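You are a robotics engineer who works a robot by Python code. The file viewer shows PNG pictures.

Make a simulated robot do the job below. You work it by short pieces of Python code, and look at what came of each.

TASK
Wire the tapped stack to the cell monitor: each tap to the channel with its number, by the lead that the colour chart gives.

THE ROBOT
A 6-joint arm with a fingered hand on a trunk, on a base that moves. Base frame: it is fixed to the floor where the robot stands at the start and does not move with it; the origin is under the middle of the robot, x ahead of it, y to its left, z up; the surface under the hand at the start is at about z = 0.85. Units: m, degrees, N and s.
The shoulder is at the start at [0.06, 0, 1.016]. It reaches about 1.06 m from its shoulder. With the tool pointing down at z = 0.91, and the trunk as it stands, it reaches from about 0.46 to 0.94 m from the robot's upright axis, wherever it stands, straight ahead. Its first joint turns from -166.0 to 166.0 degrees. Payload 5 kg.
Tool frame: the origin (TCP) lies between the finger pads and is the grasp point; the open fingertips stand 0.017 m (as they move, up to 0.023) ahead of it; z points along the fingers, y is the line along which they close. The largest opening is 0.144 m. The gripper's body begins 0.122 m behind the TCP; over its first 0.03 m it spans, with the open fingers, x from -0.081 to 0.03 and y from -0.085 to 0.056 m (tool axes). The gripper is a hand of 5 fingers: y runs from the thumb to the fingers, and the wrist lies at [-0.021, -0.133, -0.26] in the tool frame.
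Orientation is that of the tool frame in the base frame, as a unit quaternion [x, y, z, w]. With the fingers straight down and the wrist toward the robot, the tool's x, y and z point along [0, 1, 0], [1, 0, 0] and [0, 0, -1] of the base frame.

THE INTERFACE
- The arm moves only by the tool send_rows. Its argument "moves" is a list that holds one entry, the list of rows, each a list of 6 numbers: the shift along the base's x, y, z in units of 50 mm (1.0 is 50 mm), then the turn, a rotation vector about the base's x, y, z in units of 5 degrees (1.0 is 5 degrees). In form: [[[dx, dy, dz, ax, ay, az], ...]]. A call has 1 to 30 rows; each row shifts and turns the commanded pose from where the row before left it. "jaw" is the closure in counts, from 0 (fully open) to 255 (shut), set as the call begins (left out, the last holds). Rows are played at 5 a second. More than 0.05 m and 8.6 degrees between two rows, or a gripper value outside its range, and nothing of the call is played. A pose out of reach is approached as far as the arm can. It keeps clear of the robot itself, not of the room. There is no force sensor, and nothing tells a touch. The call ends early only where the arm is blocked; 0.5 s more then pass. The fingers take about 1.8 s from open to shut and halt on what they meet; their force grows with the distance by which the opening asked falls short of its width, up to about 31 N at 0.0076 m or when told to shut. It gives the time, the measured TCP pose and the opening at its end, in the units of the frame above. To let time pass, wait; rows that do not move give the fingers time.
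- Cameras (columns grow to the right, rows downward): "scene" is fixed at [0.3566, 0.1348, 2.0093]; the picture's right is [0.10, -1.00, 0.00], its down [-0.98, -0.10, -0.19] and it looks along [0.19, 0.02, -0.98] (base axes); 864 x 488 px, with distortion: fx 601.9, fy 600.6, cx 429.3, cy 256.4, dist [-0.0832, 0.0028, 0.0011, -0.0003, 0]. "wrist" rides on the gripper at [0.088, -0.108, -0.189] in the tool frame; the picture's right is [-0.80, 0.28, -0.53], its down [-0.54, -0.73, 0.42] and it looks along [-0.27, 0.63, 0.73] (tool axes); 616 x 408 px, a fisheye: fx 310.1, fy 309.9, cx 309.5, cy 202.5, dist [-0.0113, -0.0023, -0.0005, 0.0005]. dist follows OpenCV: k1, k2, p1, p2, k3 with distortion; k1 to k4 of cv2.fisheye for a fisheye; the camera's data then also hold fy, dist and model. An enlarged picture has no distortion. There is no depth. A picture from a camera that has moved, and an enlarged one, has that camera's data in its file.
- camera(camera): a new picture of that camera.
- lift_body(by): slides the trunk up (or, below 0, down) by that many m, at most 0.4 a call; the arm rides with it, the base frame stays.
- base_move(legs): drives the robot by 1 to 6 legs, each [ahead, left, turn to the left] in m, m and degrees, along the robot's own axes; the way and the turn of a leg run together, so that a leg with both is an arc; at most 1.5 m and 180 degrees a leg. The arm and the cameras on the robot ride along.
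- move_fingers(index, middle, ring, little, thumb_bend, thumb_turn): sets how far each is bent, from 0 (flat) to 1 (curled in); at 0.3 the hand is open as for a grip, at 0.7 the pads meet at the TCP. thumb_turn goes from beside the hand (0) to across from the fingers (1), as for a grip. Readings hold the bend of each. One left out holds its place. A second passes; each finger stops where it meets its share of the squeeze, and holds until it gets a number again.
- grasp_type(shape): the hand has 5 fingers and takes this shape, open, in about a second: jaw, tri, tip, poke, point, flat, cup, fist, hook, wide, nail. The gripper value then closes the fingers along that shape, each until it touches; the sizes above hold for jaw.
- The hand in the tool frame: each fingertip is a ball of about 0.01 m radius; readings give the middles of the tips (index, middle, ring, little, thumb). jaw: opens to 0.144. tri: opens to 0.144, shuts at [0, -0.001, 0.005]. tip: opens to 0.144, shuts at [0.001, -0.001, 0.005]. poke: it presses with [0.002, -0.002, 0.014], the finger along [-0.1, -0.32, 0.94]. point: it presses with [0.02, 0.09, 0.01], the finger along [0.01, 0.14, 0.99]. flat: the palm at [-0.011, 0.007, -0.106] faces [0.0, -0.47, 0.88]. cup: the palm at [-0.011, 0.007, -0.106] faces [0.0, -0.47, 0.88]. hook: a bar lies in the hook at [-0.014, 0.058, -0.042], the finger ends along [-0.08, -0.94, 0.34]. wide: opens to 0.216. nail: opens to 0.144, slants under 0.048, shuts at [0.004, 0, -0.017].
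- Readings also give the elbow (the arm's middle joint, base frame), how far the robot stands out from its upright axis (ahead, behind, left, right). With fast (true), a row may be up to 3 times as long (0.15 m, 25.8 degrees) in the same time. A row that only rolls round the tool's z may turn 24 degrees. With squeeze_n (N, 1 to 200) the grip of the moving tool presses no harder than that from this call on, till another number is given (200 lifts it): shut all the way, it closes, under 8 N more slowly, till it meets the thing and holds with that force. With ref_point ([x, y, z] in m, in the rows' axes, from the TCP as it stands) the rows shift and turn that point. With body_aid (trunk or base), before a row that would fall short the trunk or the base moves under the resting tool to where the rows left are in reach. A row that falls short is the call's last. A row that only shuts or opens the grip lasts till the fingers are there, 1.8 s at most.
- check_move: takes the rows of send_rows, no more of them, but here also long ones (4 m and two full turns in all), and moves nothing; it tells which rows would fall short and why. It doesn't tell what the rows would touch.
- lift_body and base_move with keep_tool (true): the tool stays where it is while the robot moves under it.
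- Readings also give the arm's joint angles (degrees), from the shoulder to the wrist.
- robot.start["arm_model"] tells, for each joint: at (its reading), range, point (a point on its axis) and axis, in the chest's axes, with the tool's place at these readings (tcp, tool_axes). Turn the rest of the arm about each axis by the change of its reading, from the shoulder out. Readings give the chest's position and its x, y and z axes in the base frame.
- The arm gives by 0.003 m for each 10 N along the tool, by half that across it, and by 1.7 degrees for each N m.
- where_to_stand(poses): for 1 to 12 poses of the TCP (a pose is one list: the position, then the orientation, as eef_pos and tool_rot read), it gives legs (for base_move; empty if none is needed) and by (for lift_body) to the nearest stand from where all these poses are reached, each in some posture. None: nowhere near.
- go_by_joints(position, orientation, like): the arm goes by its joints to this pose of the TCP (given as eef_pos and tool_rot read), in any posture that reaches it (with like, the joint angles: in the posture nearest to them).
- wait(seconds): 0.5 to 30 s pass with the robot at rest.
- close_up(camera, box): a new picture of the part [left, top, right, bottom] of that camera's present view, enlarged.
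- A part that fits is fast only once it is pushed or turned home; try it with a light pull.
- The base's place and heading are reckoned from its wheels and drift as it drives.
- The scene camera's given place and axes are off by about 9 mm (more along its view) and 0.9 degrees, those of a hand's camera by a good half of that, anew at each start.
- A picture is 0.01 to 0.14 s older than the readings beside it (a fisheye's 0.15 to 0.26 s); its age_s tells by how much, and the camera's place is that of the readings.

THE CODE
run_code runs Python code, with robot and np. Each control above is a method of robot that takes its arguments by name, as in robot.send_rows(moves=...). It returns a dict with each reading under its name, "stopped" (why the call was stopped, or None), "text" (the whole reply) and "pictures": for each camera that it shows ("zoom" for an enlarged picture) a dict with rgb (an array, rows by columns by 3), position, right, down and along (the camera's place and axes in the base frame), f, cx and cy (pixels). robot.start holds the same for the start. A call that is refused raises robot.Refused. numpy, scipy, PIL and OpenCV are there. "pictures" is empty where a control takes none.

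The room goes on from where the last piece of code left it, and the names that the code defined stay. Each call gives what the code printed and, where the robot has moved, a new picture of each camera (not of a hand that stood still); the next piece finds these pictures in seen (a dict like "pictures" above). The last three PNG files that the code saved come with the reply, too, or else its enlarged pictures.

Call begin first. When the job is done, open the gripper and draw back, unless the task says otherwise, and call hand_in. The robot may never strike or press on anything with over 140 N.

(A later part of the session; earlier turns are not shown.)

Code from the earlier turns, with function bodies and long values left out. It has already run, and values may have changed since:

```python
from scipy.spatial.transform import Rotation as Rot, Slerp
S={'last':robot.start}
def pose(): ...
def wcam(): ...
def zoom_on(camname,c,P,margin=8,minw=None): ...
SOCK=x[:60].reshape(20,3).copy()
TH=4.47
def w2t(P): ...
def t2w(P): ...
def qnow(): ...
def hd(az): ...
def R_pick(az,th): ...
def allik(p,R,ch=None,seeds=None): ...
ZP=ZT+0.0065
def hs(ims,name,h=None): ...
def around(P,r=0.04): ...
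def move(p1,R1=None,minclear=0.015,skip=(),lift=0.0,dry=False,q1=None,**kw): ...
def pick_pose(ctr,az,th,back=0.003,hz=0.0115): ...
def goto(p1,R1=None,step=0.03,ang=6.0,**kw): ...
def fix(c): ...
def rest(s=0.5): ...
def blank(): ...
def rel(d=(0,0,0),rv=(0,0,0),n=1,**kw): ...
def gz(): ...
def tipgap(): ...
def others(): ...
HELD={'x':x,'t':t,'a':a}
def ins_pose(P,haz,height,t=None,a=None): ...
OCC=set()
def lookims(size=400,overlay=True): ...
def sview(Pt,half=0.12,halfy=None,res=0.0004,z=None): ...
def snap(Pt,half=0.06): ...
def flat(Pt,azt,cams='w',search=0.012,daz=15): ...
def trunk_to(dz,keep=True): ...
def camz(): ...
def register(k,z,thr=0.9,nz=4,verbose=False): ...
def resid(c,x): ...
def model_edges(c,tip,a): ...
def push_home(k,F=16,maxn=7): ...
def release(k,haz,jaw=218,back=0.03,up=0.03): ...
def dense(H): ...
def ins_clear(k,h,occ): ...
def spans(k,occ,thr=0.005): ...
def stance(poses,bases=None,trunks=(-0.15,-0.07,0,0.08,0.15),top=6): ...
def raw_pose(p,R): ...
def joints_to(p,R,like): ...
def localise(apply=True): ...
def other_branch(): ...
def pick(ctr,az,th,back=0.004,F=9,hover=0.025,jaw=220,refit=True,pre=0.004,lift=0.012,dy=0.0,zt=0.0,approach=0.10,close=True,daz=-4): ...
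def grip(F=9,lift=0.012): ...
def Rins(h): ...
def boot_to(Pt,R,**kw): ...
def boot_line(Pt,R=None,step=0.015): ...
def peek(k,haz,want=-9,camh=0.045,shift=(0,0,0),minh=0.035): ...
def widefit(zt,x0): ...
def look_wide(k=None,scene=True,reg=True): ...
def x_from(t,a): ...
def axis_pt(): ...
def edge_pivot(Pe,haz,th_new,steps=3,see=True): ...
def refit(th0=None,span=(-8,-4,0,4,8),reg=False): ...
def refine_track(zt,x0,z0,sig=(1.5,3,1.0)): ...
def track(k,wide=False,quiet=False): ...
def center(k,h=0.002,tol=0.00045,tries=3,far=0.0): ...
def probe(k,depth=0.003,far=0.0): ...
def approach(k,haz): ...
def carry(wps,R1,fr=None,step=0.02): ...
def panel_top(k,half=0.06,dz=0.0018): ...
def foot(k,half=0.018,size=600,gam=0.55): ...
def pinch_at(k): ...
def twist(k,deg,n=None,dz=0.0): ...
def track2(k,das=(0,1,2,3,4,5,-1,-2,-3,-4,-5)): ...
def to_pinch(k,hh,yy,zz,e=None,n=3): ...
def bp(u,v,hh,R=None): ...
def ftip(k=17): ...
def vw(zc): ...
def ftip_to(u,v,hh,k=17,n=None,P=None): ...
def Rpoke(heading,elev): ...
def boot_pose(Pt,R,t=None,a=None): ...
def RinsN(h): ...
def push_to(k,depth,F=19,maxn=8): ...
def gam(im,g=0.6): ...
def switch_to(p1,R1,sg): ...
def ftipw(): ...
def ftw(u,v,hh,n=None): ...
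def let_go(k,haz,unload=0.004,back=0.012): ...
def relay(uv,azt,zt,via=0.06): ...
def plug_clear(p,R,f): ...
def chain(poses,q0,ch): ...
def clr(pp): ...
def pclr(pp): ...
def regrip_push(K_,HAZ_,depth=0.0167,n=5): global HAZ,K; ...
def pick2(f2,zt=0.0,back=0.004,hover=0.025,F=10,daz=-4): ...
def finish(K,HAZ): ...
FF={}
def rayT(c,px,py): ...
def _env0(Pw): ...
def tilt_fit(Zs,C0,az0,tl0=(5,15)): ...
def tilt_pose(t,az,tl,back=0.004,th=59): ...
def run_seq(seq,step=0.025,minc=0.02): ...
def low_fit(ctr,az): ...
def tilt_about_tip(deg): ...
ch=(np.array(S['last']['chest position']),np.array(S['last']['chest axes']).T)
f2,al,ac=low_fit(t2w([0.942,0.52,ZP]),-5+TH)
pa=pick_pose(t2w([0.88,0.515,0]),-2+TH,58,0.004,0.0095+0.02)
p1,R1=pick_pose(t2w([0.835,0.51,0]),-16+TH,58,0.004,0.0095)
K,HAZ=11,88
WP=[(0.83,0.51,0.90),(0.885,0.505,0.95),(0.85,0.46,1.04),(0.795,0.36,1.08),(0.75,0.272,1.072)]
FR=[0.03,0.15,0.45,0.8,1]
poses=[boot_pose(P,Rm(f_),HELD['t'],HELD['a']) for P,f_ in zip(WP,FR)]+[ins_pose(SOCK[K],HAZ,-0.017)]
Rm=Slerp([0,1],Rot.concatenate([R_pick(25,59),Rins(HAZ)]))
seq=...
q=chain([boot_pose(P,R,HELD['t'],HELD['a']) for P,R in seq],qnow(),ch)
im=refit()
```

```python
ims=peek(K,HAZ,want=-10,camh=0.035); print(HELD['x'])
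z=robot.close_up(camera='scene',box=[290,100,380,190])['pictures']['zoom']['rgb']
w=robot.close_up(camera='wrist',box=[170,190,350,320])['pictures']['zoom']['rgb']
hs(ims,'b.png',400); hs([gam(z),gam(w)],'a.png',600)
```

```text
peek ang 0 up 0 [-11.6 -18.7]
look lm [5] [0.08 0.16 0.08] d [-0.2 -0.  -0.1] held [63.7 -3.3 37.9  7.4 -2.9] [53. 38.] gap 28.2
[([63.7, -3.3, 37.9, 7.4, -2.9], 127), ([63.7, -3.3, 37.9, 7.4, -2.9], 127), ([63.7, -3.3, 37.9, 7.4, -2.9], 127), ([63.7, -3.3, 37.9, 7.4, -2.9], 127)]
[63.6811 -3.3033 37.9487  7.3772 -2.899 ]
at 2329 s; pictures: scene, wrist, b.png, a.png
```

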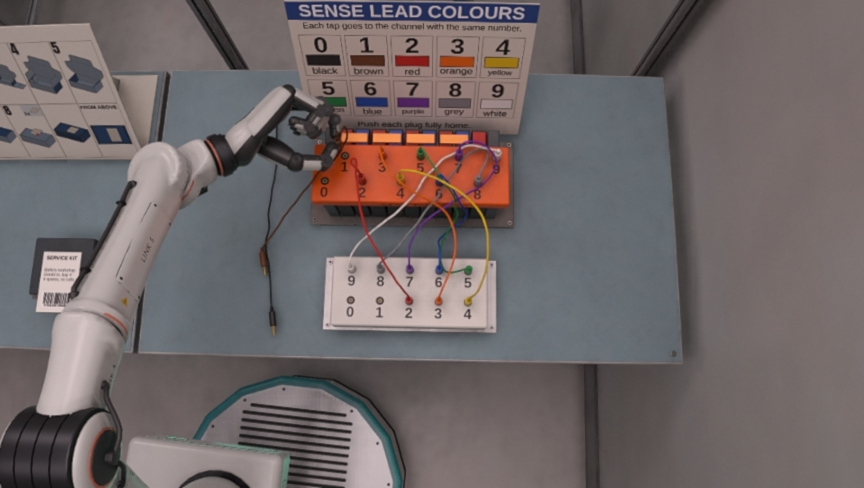

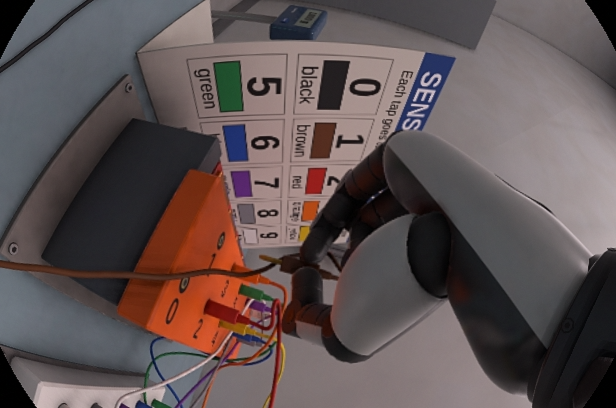

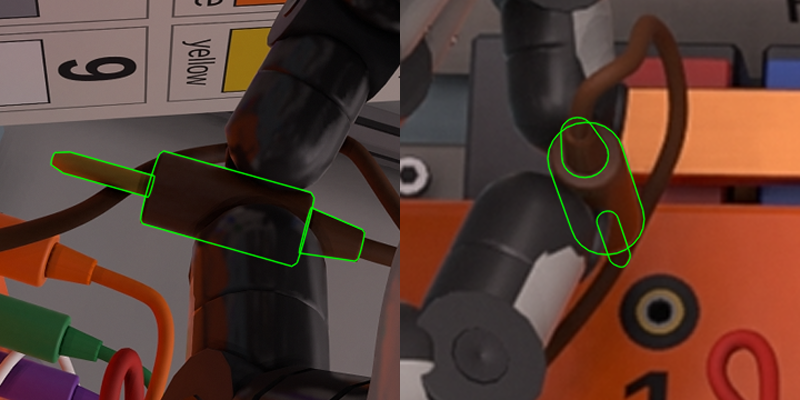

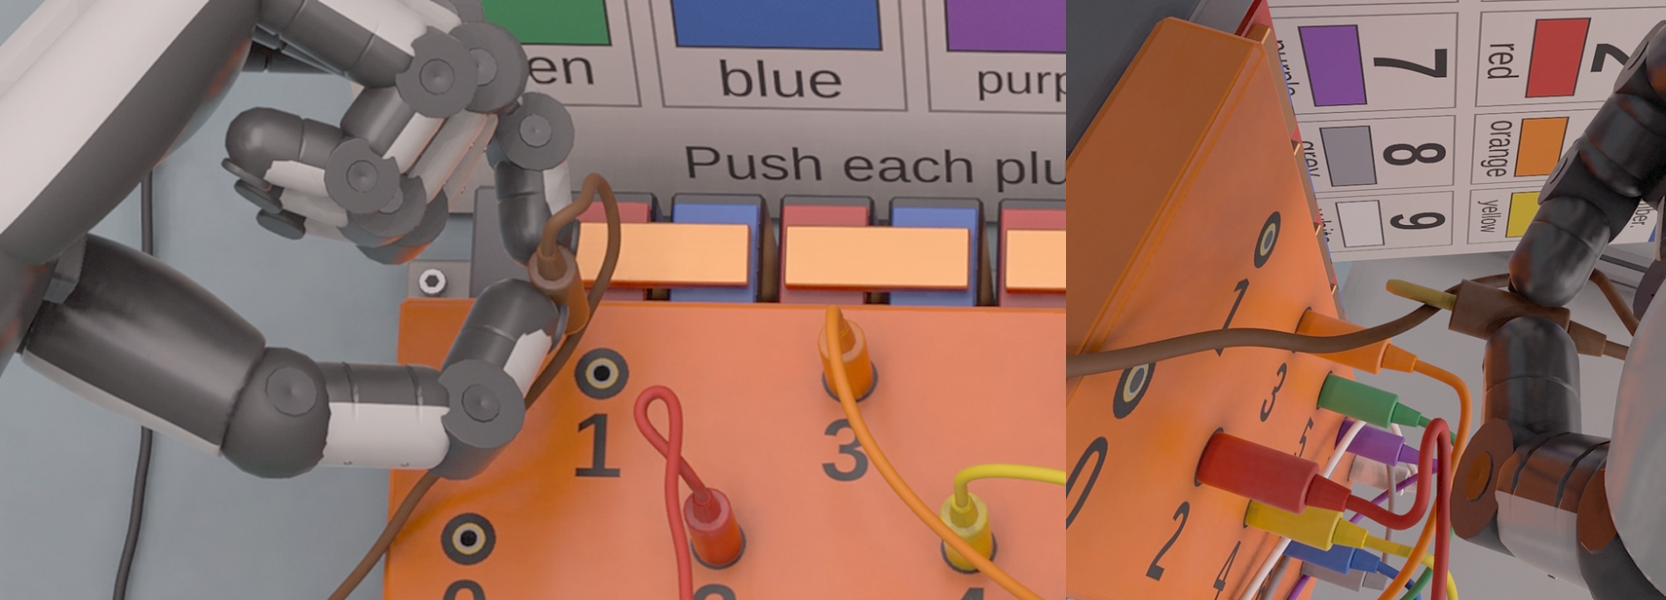

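```python
p,R=ins_pose(SOCK[K],HAZ,0.035); off=hd(-100+TH)*0.014
goto(p+off*1.6+[0,0,0.03],R,step=0.012); goto(p+off+[0,0,-0.027],R,step=0.008); rest()
im1=gam(robot.close_up(camera='wrist',box=[170,190,350,320])['pictures']['zoom']['rgb'])
goto(p+[0,0,-0.027],R,step=0.005); rest(); track(K)
z=robot.close_up(camera='scene',box=[300,115,380,195])['pictures']['zoom']['rgb']
w=robot.close_up(camera='wrist',box=[190,200,350,320])['pictures']['zoom']['rgb']
hs([gam(z),gam(w)],'a.png',600); hs([im1,foot(K,half=0.04)],'b.png',400)
```

```text
track lm [5] 0.25 held [64.8 -2.8 38.1  7.4 -3. ] [53.] gap 28.1 | far,left,z [ 0.7 -0.7  7.4] tilt [0.6 1.1]
at 2334 s; pictures: scene, wrist, a.png, b.png
```

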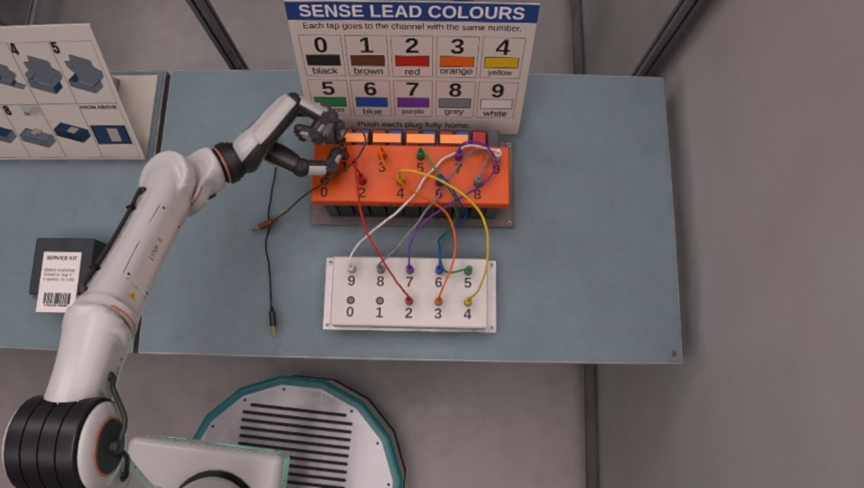

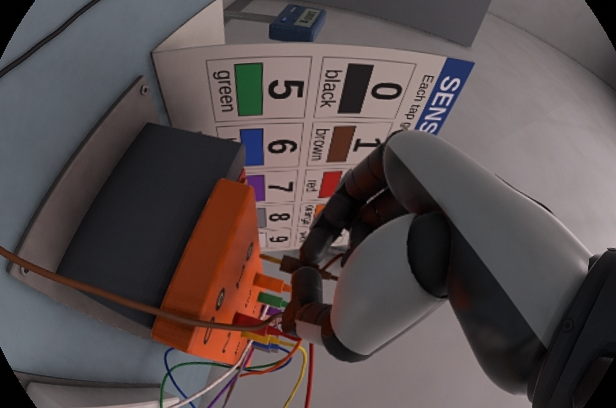

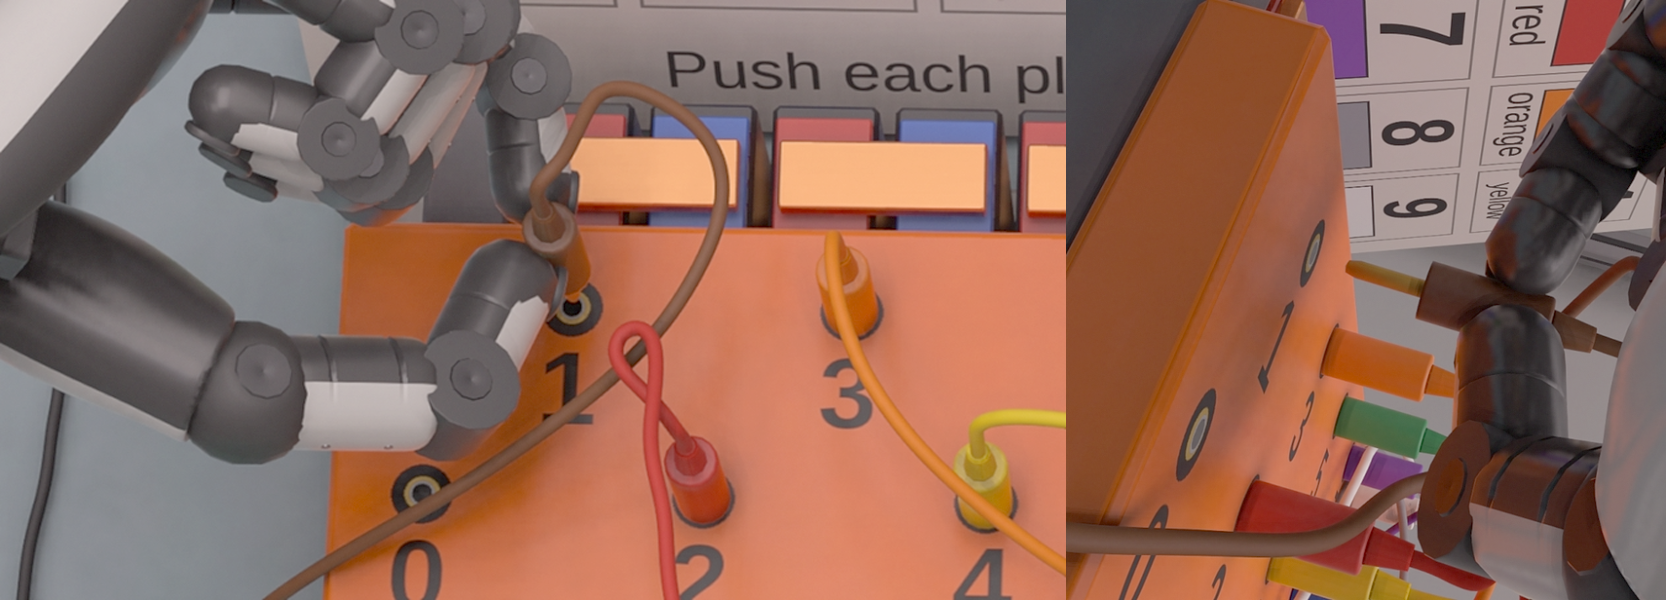

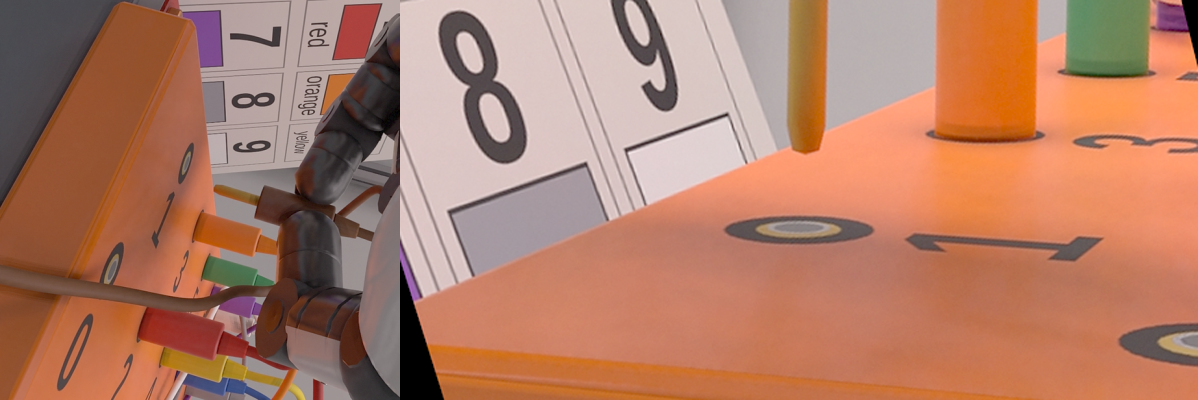

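```python
d,rv=tilt_about_tip(1.0); e=S['look']['e']; rel(d+[-e[0],-e[1],0.003-e[2]],rv,n=2); rest(); track(K); print(center(K,tries=4)); hs(lookims(360)[:1]+[foot(K,half=0.03)],'a.png',360)
```

```text
cam dz 0.0036
track lm [4] 0.23 held [64.8 -2.8 38.1  7.4 -3. ] [51.] gap 28.1 | far,left,z [ 0.6 -0.4  2.8] tilt [0.5 1.6]
track lm [4] 0.24 held [64.8 -2.8 38.1  7.4 -3. ] [51.] gap 28.1 | far,left,z [ 0.  -0.2  2. ] tilt [0.5 1.6]
True
at 2337 s; pictures: scene, wrist, a.png
```

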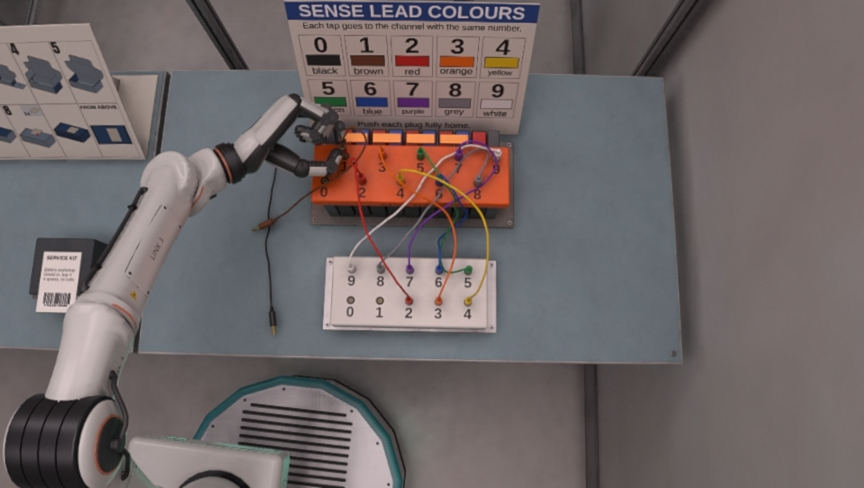

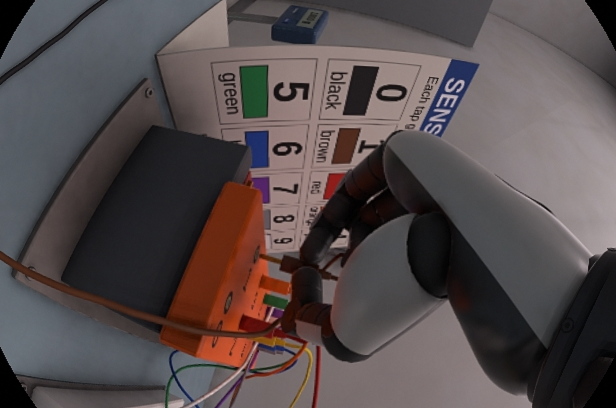

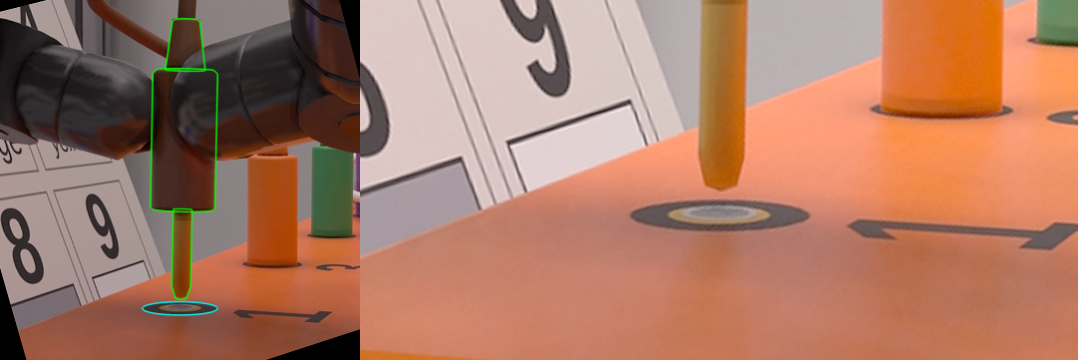

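```python
def finish2(K):
    ok=probe(K); ims=[foot(K,half=0.03)]
    if ok:
        a=S['look']['a']; rel([a[0]*0.033,a[1]*0.033,-0.002],n=2); rest(); track(K,True)
        z=push_to(K,0.0168,maxn=10); ok=z<-0.0168
        if ok: rel([0,0,-0.003],n=2); rest(); track(K,True)
        ims.append(foot(K,half=0.03))
    return ok,ims
ok,ims=finish2(K); print(ok); hs(ims,'a.png',330)
```

```text
track lm [2] 1.13 held [64.6 -2.9 38.2  7.4 -3. ] [46.] gap 28.1 | far,left,z [-0.4  0.1 -3. ] tilt [0.6 1.5]
probe True
track lm [2] 1.09 held [65.2 -2.6 38.   7.4 -3. ] [41.] gap 28.1 | far,left,z [-1.5  0.1 -4.7] tilt [0.7 2.1]
track lm [2] 1.16 held [63.9 -3.2 37.2  7.4 -2.7] [35.] gap 25.1 | far,left,z [-1.8  0.1 -8.9] tilt [0.1 0.9]
track lm [1] 1.15 held [63.4 -3.4 37.3  7.4 -2.8] [35.] gap 26.0 | far,left,z [ -1.   -0.2 -11.6] tilt [0.1 0.5]
track lm [] 1.2 held [63.1 -3.6 37.2  7.4 -2.8] [31.] gap 26.0 | far,left,z [ -0.    0.2 -13. ] tilt [-0.1  0.1]
track lm [] 1.2 held [62.7 -3.7 36.7  7.4 -2.8] [31.] gap 26.3 | far,left,z [ -1.5  -0.6 -14.3] tilt [-0.1 -0.2]
track lm [] 1.2 held [63.2 -3.5 36.   7.4 -3. ] [23.] gap 26.2 | far,left,z [ -1.8   0.7 -16.6] tilt [0.  0.3]
track lm [] 1.2 held [62.8 -3.7 35.8  7.4 -3.1] [23.] gap 26.2 | far,left,z [ -1.3  -0.3 -17.5] tilt [-0.1 -0.2]
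track lm [] 1.2 held [62.8 -3.7 35.4  7.4 -3.1] [23.] gap 27.0 | far,left,z [ -0.7  -1.  -18.3] tilt [ 0.  -0.1]
True
at 2348 s; pictures: scene, wrist, a.png
```

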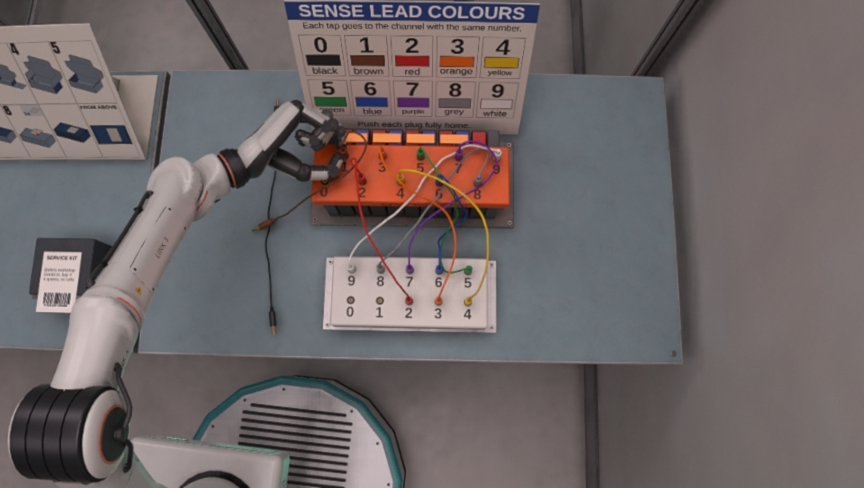

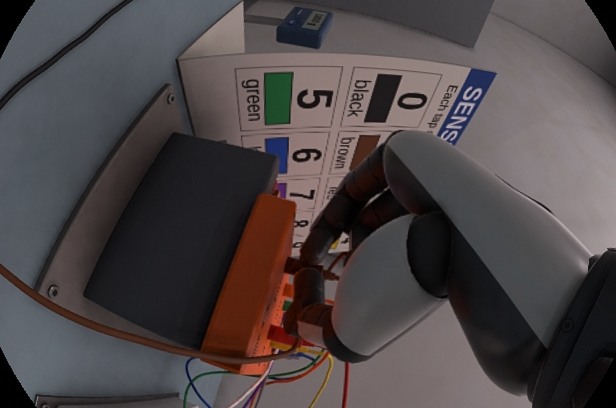

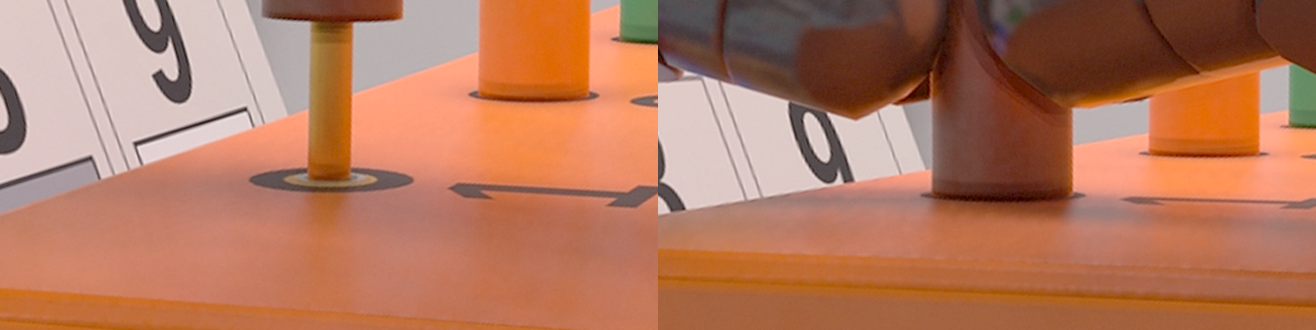

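```python
rel([0,0,-0.002],n=2); rest(); track(K,True)
ims=let_go(K,HAZ,unload=0.005,back=0.016); hs(ims,'a.png',300); print(OCC)
```

```text
track lm [] 1.2 held [62.6 -3.8 32.7  7.4 -3.2] [25.] gap 27.0 | far,left,z [ -2.   -0.  -18.6] tilt [-0.2 -0.3]
seat view 11 [3, 3] [-0.   0.1 -0. ]
{2, 3, 4, 5, 6, 7, 8, 9, 11, 12, 13, 14, 15, 16, 17, 18, 19}
at 2355 s; pictures: scene, wrist, a.png
```

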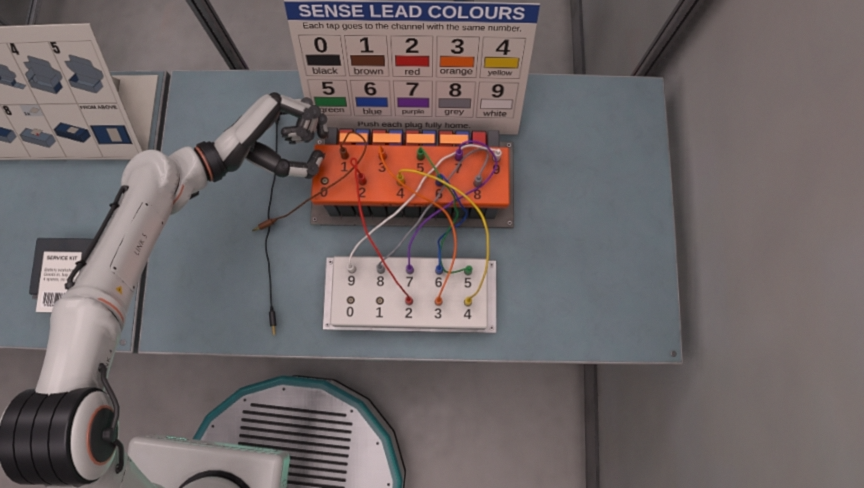

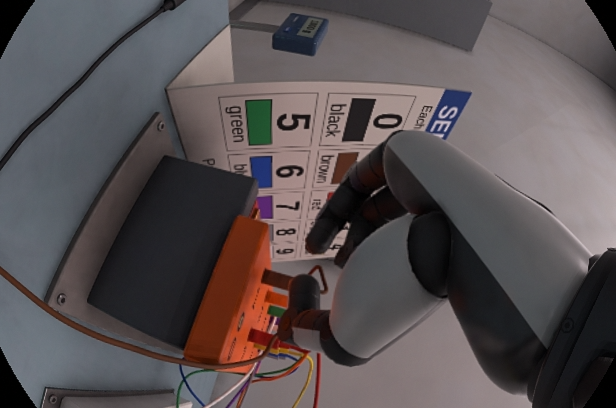

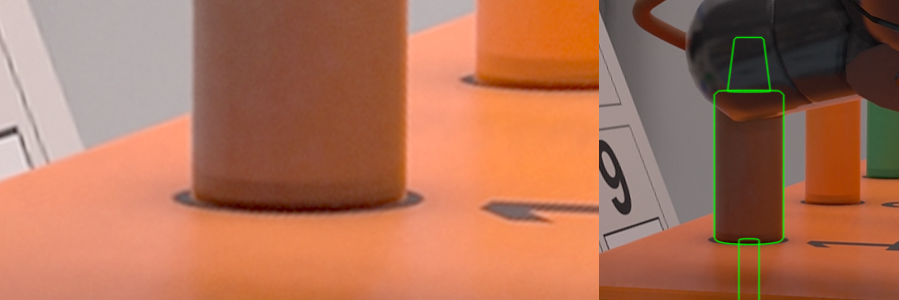

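```python
rel([0,0.03,0.07],n=3); rest()
move(t2w([0.55,0.52,1.12]),R_pick(-10,59)); rest(); localise(False)
f=flat((0.645,0.437),118,'s'); fw=flat((0.645,0.437),118,'w')
P=t2w([0.645,0.437,ZP]); Z1=fix(zoom_on('wrist',fix(wcam()),around(P),3,103))
hs([f[3],fw[3],Z1['rgb'],sview((0.64,0.42),half=0.14,halfy=0.14,res=0.0007)],'a.png',400)
```

```text
localise: too few
flat s [0.651  0.4382] az_t 118.0 score 7.1
flat w [0.6519 0.4363] az_t 114.0 score 8.2
at 2363 s; pictures: scene, wrist, a.png
```

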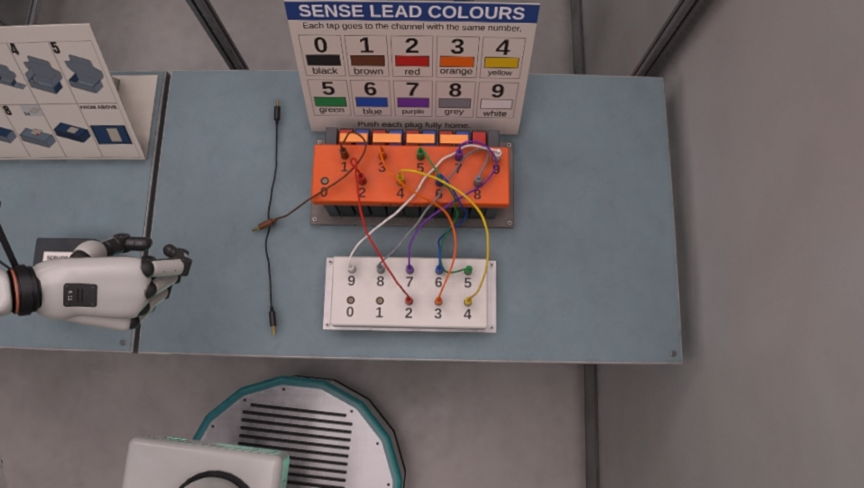

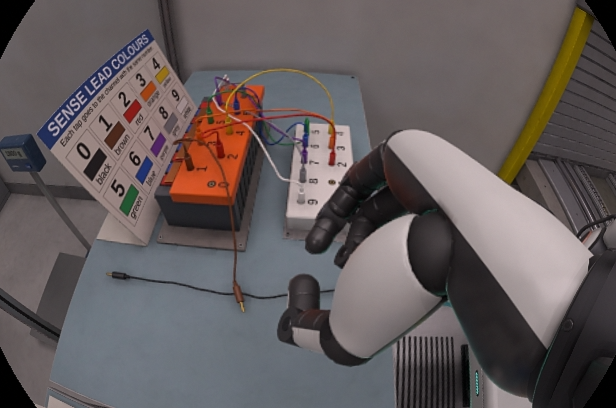

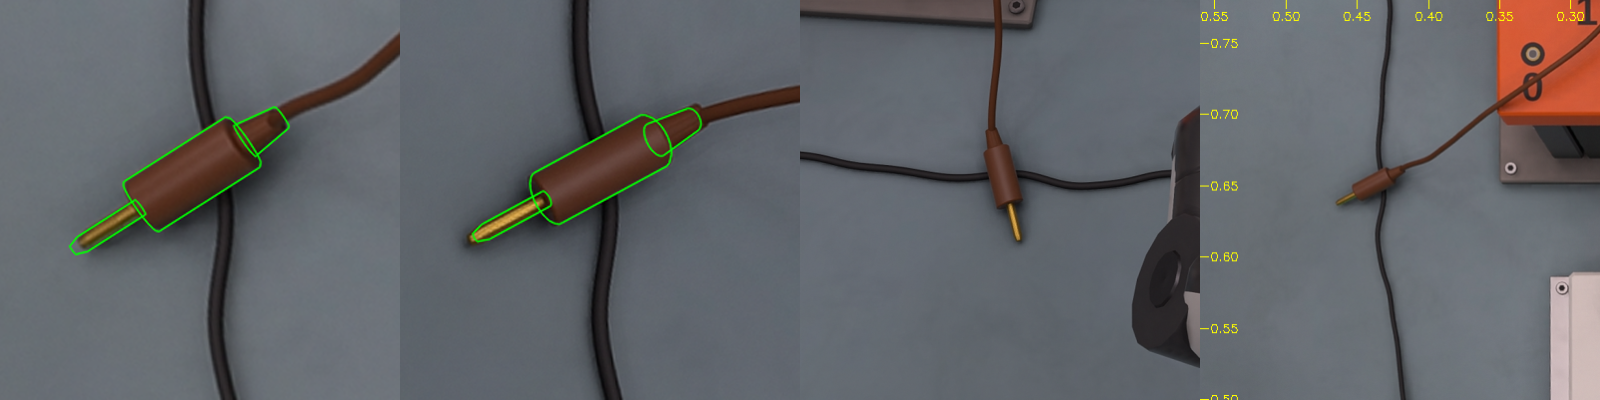

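```python
fk_=flat((0.466,0.412),189,'s'); FF['kn']=fk_
pk=pick_pose(fk_[0],fk_[1]-4,80,0.0,0.0095); pk2=pick_pose(t2w([0.455,0.57,0]),160+TH-4,80,0.0,0.0105); print(clr(pk),pclr(pk),clr(pk2))
ch=(np.array(S['last']['chest position']),np.array(S['last']['chest axes']).T)
APP=[(t2w([0.62,0.50,1.15]),R_pick(50,70)),(t2w([0.58,0.46,1.18]),R_pick(120,80)),(pk[0]+[0.02,0.01,0.18],pk[1]),(pk[0]+[0,0,0.03],pk[1])]
chain(APP+[pk,(pk[0]+[0,0,0.015],pk[1]),(pk2[0]+[0,0,0.015],pk2[1]),pk2],qnow(),ch)
def cord_need(b):
    best=9
    T=np.array([0.75,0.269,1.017])
    for e in [np.array([u,0.328,0.98]) for u in np.arange(0.665,0.77,0.005)]+[np.array([0.663,v,0.98]) for v in np.arange(0.25,0.33,0.005)]:
        best=min(best,np.linalg.norm(T-e)+np.linalg.norm(e-b))
    return best
out=[]
for u in np.arange(0.54,0.72,0.02):
    for v in np.arange(0.42,0.52,0.015):
        for az in (90,100,110,120,130):
            x=pick_pose(t2w([u,v,0]),az+TH-4,59,0.004,0.0095); c=min(list(clr(x).values())+[pclr(x)[0]])
            if c>0.02:
                a=np.array([np.cos(np.radians(az)),np.sin(np.radians(az))]); b=np.r_[np.array([u,v])-a*0.085,0.857]
                out.append((round(cord_need(b)+0.06,3),round(u,2),round(v,3),az,c))
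out.sort(); print(out[:8]); blank()
```

```text
flat s [0.4649 0.4119] az_t 189.5 score 8.0
{'mon': 0.0471} (0.0758, 'plug9') {'kit': 0.0959}
   {'n': 13, 'clear': (0.2319, 'stack', 12), 'margin': 28.8, 'q6': 54.2, 'end': [-8, -16, 113, -36, 54, 50]}
   {'n': 15, 'clear': (0.2324, 'stack', 12), 'margin': 33.8, 'q6': 50.3, 'end': [17, -5, 96, 10, 84, -74]}
   {'n': 14, 'clear': (0.172, 'stack', 15), 'margin': 13.0, 'q6': 87.0, 'end': [19, 12, 99, -12, 118, -159]}
   {'n': 7, 'clear': (0.0538, 'table', 10), 'margin': 13.5, 'q6': 94.3, 'end': [21, 20, 111, -1, 94, -158]}
   {'n': 2, 'clear': (0.0238, 'table', 10), 'margin': 14.0, 'q6': 89.9, 'end': [21, 23, 112, 1, 90, -158]}
   {'n': 1, 'clear': (0.0388, 'table', 10), 'margin': 14.0, 'q6': 92.1, 'end': [21, 21, 112, 0, 92, -158]}
   {'n': 7, 'clear': (0.0389, 'table', 10), 'margin': 13.4, 'q6': 63.1, 'end': [7, 5, 134, 33, 63, -126]}
   {'n': 1, 'clear': (0.0248, 'table', 10), 'margin': 13.0, 'q6': 61.3, 'end': [7, 7, 134, 35, 61, -128]}
[(np.float64(0.283), np.float64(0.7), np.float64(0.495), 90, 0.0209), (np.float64(0.289), np.float64(0.68), np.float64(0.495), 90, 0.021), (np.float64(0.29), np.float64(0.7), np.float64(0.51), 100, 0.0269), (np.float64(0.292), np.float64(0.7), np.float64(0.51), 90, 0.0359), (np.float64(0.294), np.float64(0.68), np.float64(0.51), 100, 0.0346), (np.float64(0.295), np.float64(0.64), np.float64(0.495), 110, 0.0218), (np.float64(0.295), np.float64(0.66), np.float64(0.495), 90, 0.026), (np.float64(0.297), np.float64(0.64), np.float64(0.48), 90, 0.0263)]
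at 2363 s; pictures: z.png
```

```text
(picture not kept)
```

```python
t,a,i1=tilt_fit([Z1],fw[0],fw[1]+2); print(w2t(t),a)
az=np.degrees(np.arctan2(a[1],a[0])); G=t-a*0.022; print(w2t(G),az-TH)
pv=pick_pose(G,100+TH,90,0.0,0.0095); print(clr(pv),pclr(pv))
ch1=(np.array([ch[0][0],ch[0][1],1.016-0.13]),ch[1]); print([np.round(q) for q in allik(pv[0],pv[1],ch1)],[np.round(q) for q in allik(pv[0],pv[1],ch)])
move(t2w([0.62,0.50,1.12]),R_pick(50,80)); rest()
trunk_to(-0.13,keep=True); rest()
move(pv[0]+[0,0,0.16],pv[1]); move(pv[0]+[0,0,0.045]-hd(104)*0.012,pv[1],minclear=0.008); rest(); print(qnow())
Z2=fix(zoom_on('wrist',fix(wcam()),around(P),3,103)); t,a,i2=tilt_fit([Z2],fw[0],fw[1]+2); print(w2t(t),a)
hs(i1+i2+[snap((0.65,0.44),0.04)],'a.png',400)
```

```text
[(-8.6, [0.3, 1.8, 117.9, 17.6]), (-8.6, [0.2, 1.9, 118.3, 6.5]), (-8.6, [0.3, 1.9, 117.8, 18.8])]
[0.6392 0.465  0.8525] [-0.4466  0.8423 -0.3019]
[0.6475 0.4458 0.8591] 113.46434538860808
{'stack': 0.0392} (0.1092, 'plug11')
[array([  8.,   1.,   0., 114.,  15.,  38., -50.]), array([   8.,    1.,    0.,  114., -145.,  -38.,  150.])] [array([  8.,  14.,   0., 123.,  55.,  18., -82.]), array([   8.,   14.,    0.,  123., -115.,  -18.,  107.])]
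[  9.9  -0.7   0.  109.3  11.3  45.3 -50.1]
[(-7.6, [0.3, 2.2, 118.6, 10.5]), (-7.6, [0.3, 2.2, 118.6, 10.6]), (-7.6, [0.3, 2.2, 118.7, 10.5])]
[0.6392 0.4654 0.8525] [-0.4713  0.8629 -0.1823]
at 2375 s; pictures: scene, wrist, a.png
```

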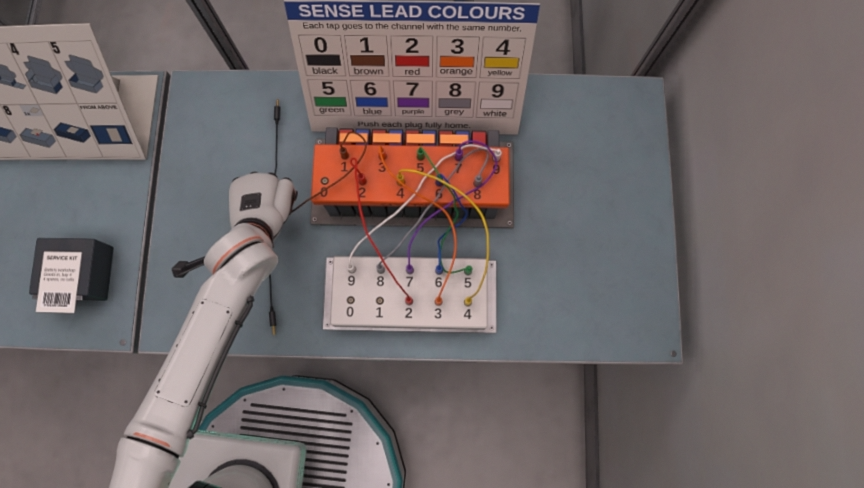

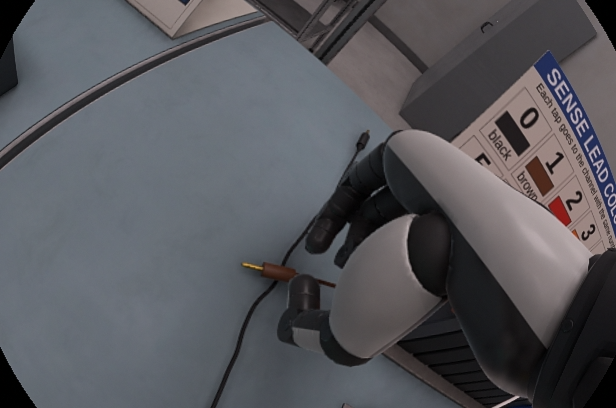

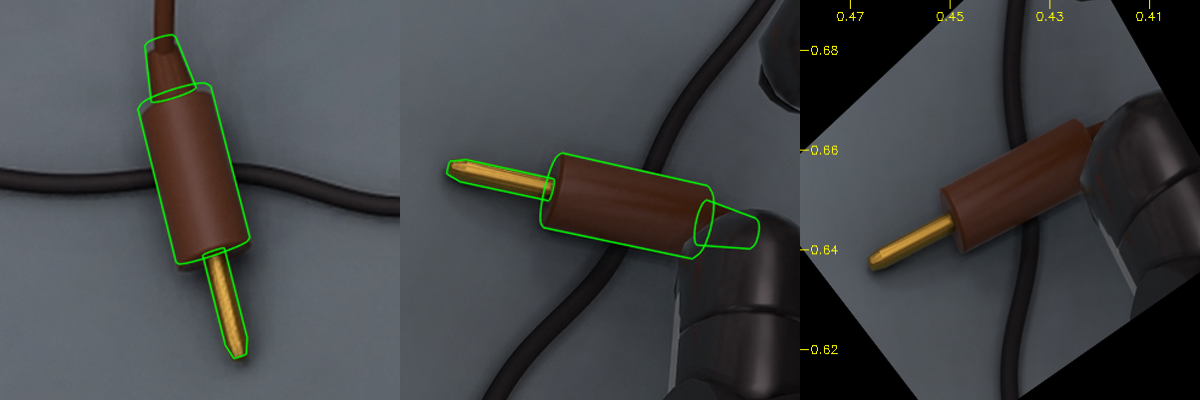

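```python
G=t-a*0.0222; pv=pick_pose(G,92+TH,92,0.0,0.0098); print(w2t(G),clr(pv))
goto(pv[0]+[0,0,0.02],pv[1],step=0.01,ang=3); rest(); pc,Rc,_=camz()
rel(pv[0]+[0,0,0.01]-pc,(pv[1]*Rot.from_matrix(Rc).inv()).as_rotvec(degrees=True),n=2); rel([0,0,-0.011],n=3); rest()
hs([gz()['rgb'],snap((0.65,0.44),0.04)],'a.png',400)
```

```text
[0.6482 0.4455 0.8565] {'stack': 0.0397}
at 2379 s; pictures: scene, wrist, a.png
```

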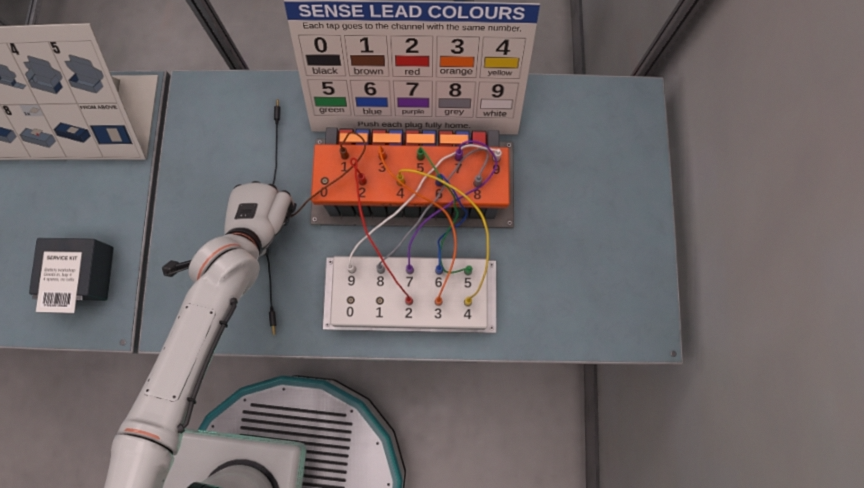

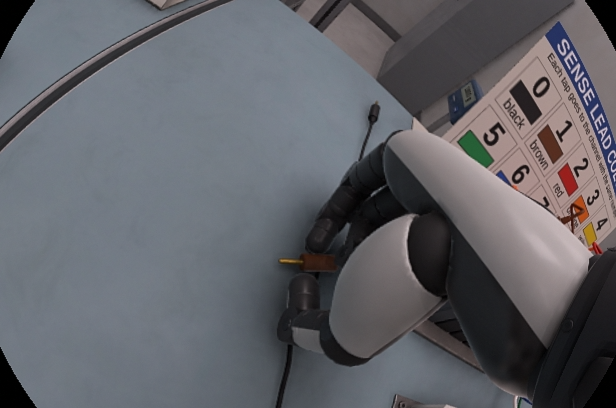

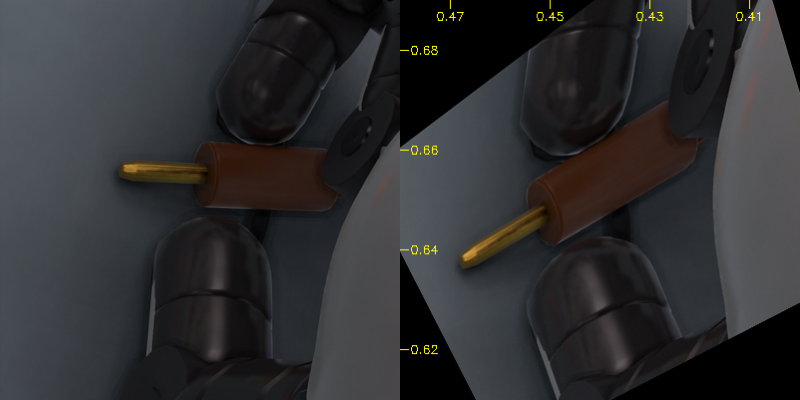

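```python
rel([0,0,0.002]); rel(hd(90+TH)*0.0025); rel([0,0,-0.0015]); rest()
rel(jaw=255,squeeze_n=9); rest(0.8); print(tipgap()); im0=gz()['rgb']; rel([0,0,0.014],n=4); rest(); print(tipgap())
hs([im0,gz()['rgb']],'a.png',400)
```

```text
28.3
28.3
at 2385 s; pictures: scene, wrist, a.png
```

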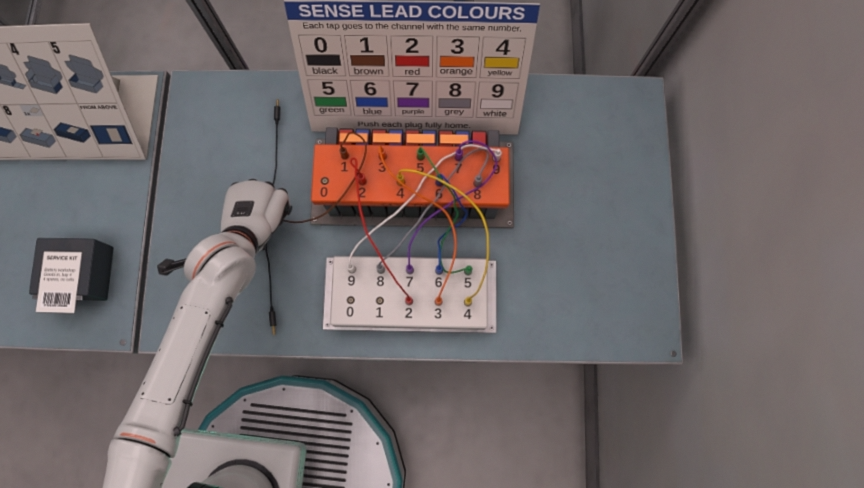

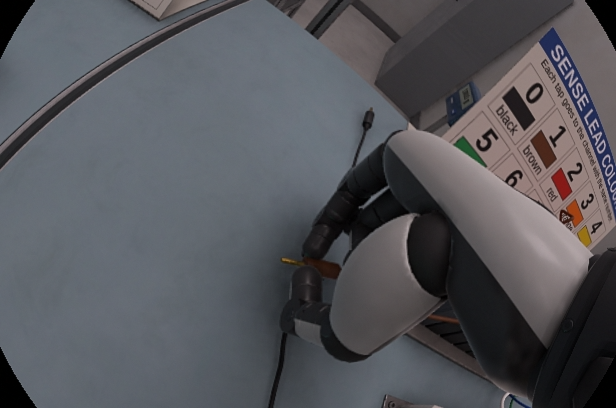

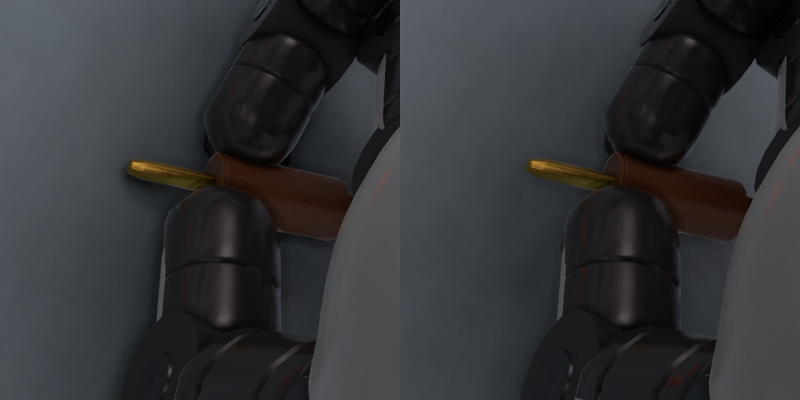

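```python
p1,R1=pick_pose(t2w([0.652,0.503,0]),98+TH,90,0.0,0.0105)
goto(p1+[0,0,0.012],R1,step=0.008,ang=3); rest(); print(tipgap())
hs([gz()['rgb'],sview((0.70,0.38),half=0.16,halfy=0.13,res=0.0006,z=0.92)],'a.png',430)
```

```text
28.3
at 2387 s; pictures: scene, wrist, a.png
```

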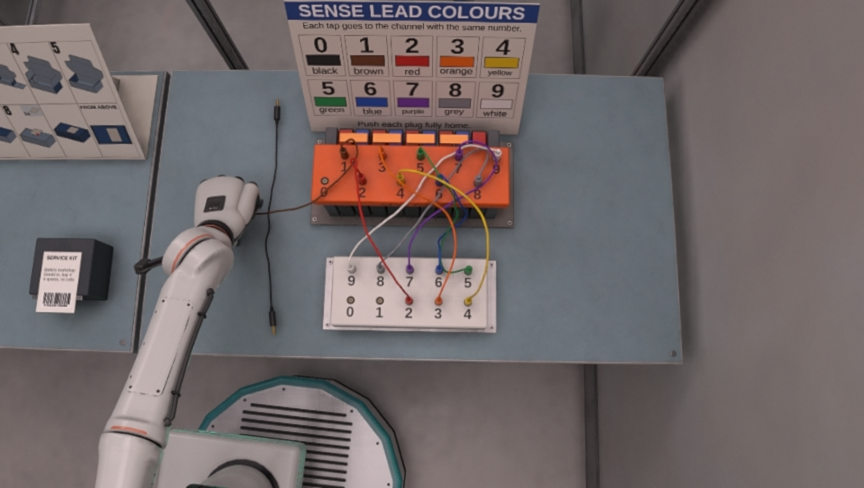

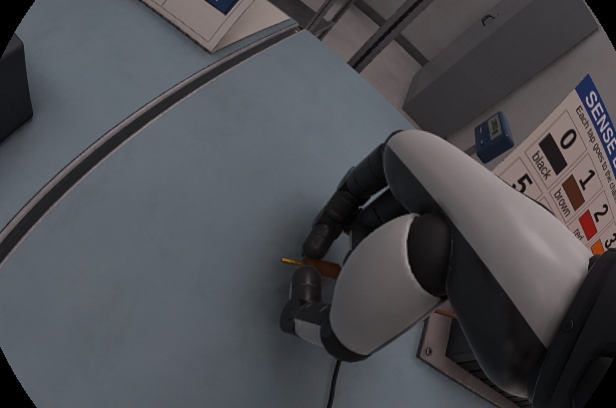

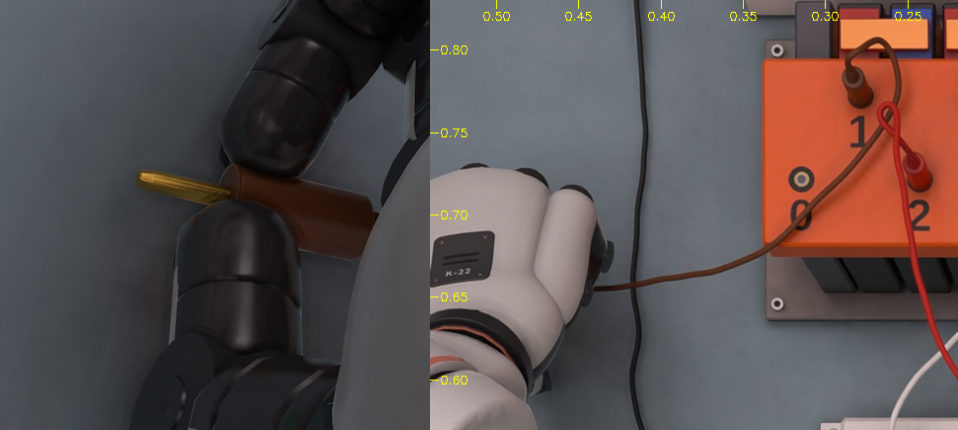

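```python
pc,Rc,_=camz(); rel(p1-pc+[0,0,-0.001],n=4); rest()
rel(jaw=220,squeeze_n=9); rest(); rel([0,0,0.03],n=3); rest()
f2=flat((0.654,0.494),100,'w',daz=25); hs([f2[3],snap((0.65,0.47),0.07)],'a.png',400)
pp=pick_pose(f2[0],f2[1]-4,59,0.006,0.0095); print(clr(pp),pclr(pp),clr((pp[0]+[0,0,0.05],pp[1])))
```

```text
flat w [0.6467 0.4857] az_t 92.5 score 5.4
{'mon': 0.0715, 'stack': 0.0201} (0.0784, 'plug9') {'stack': 0.0236}
at 2393 s; pictures: scene, wrist, a.png
```

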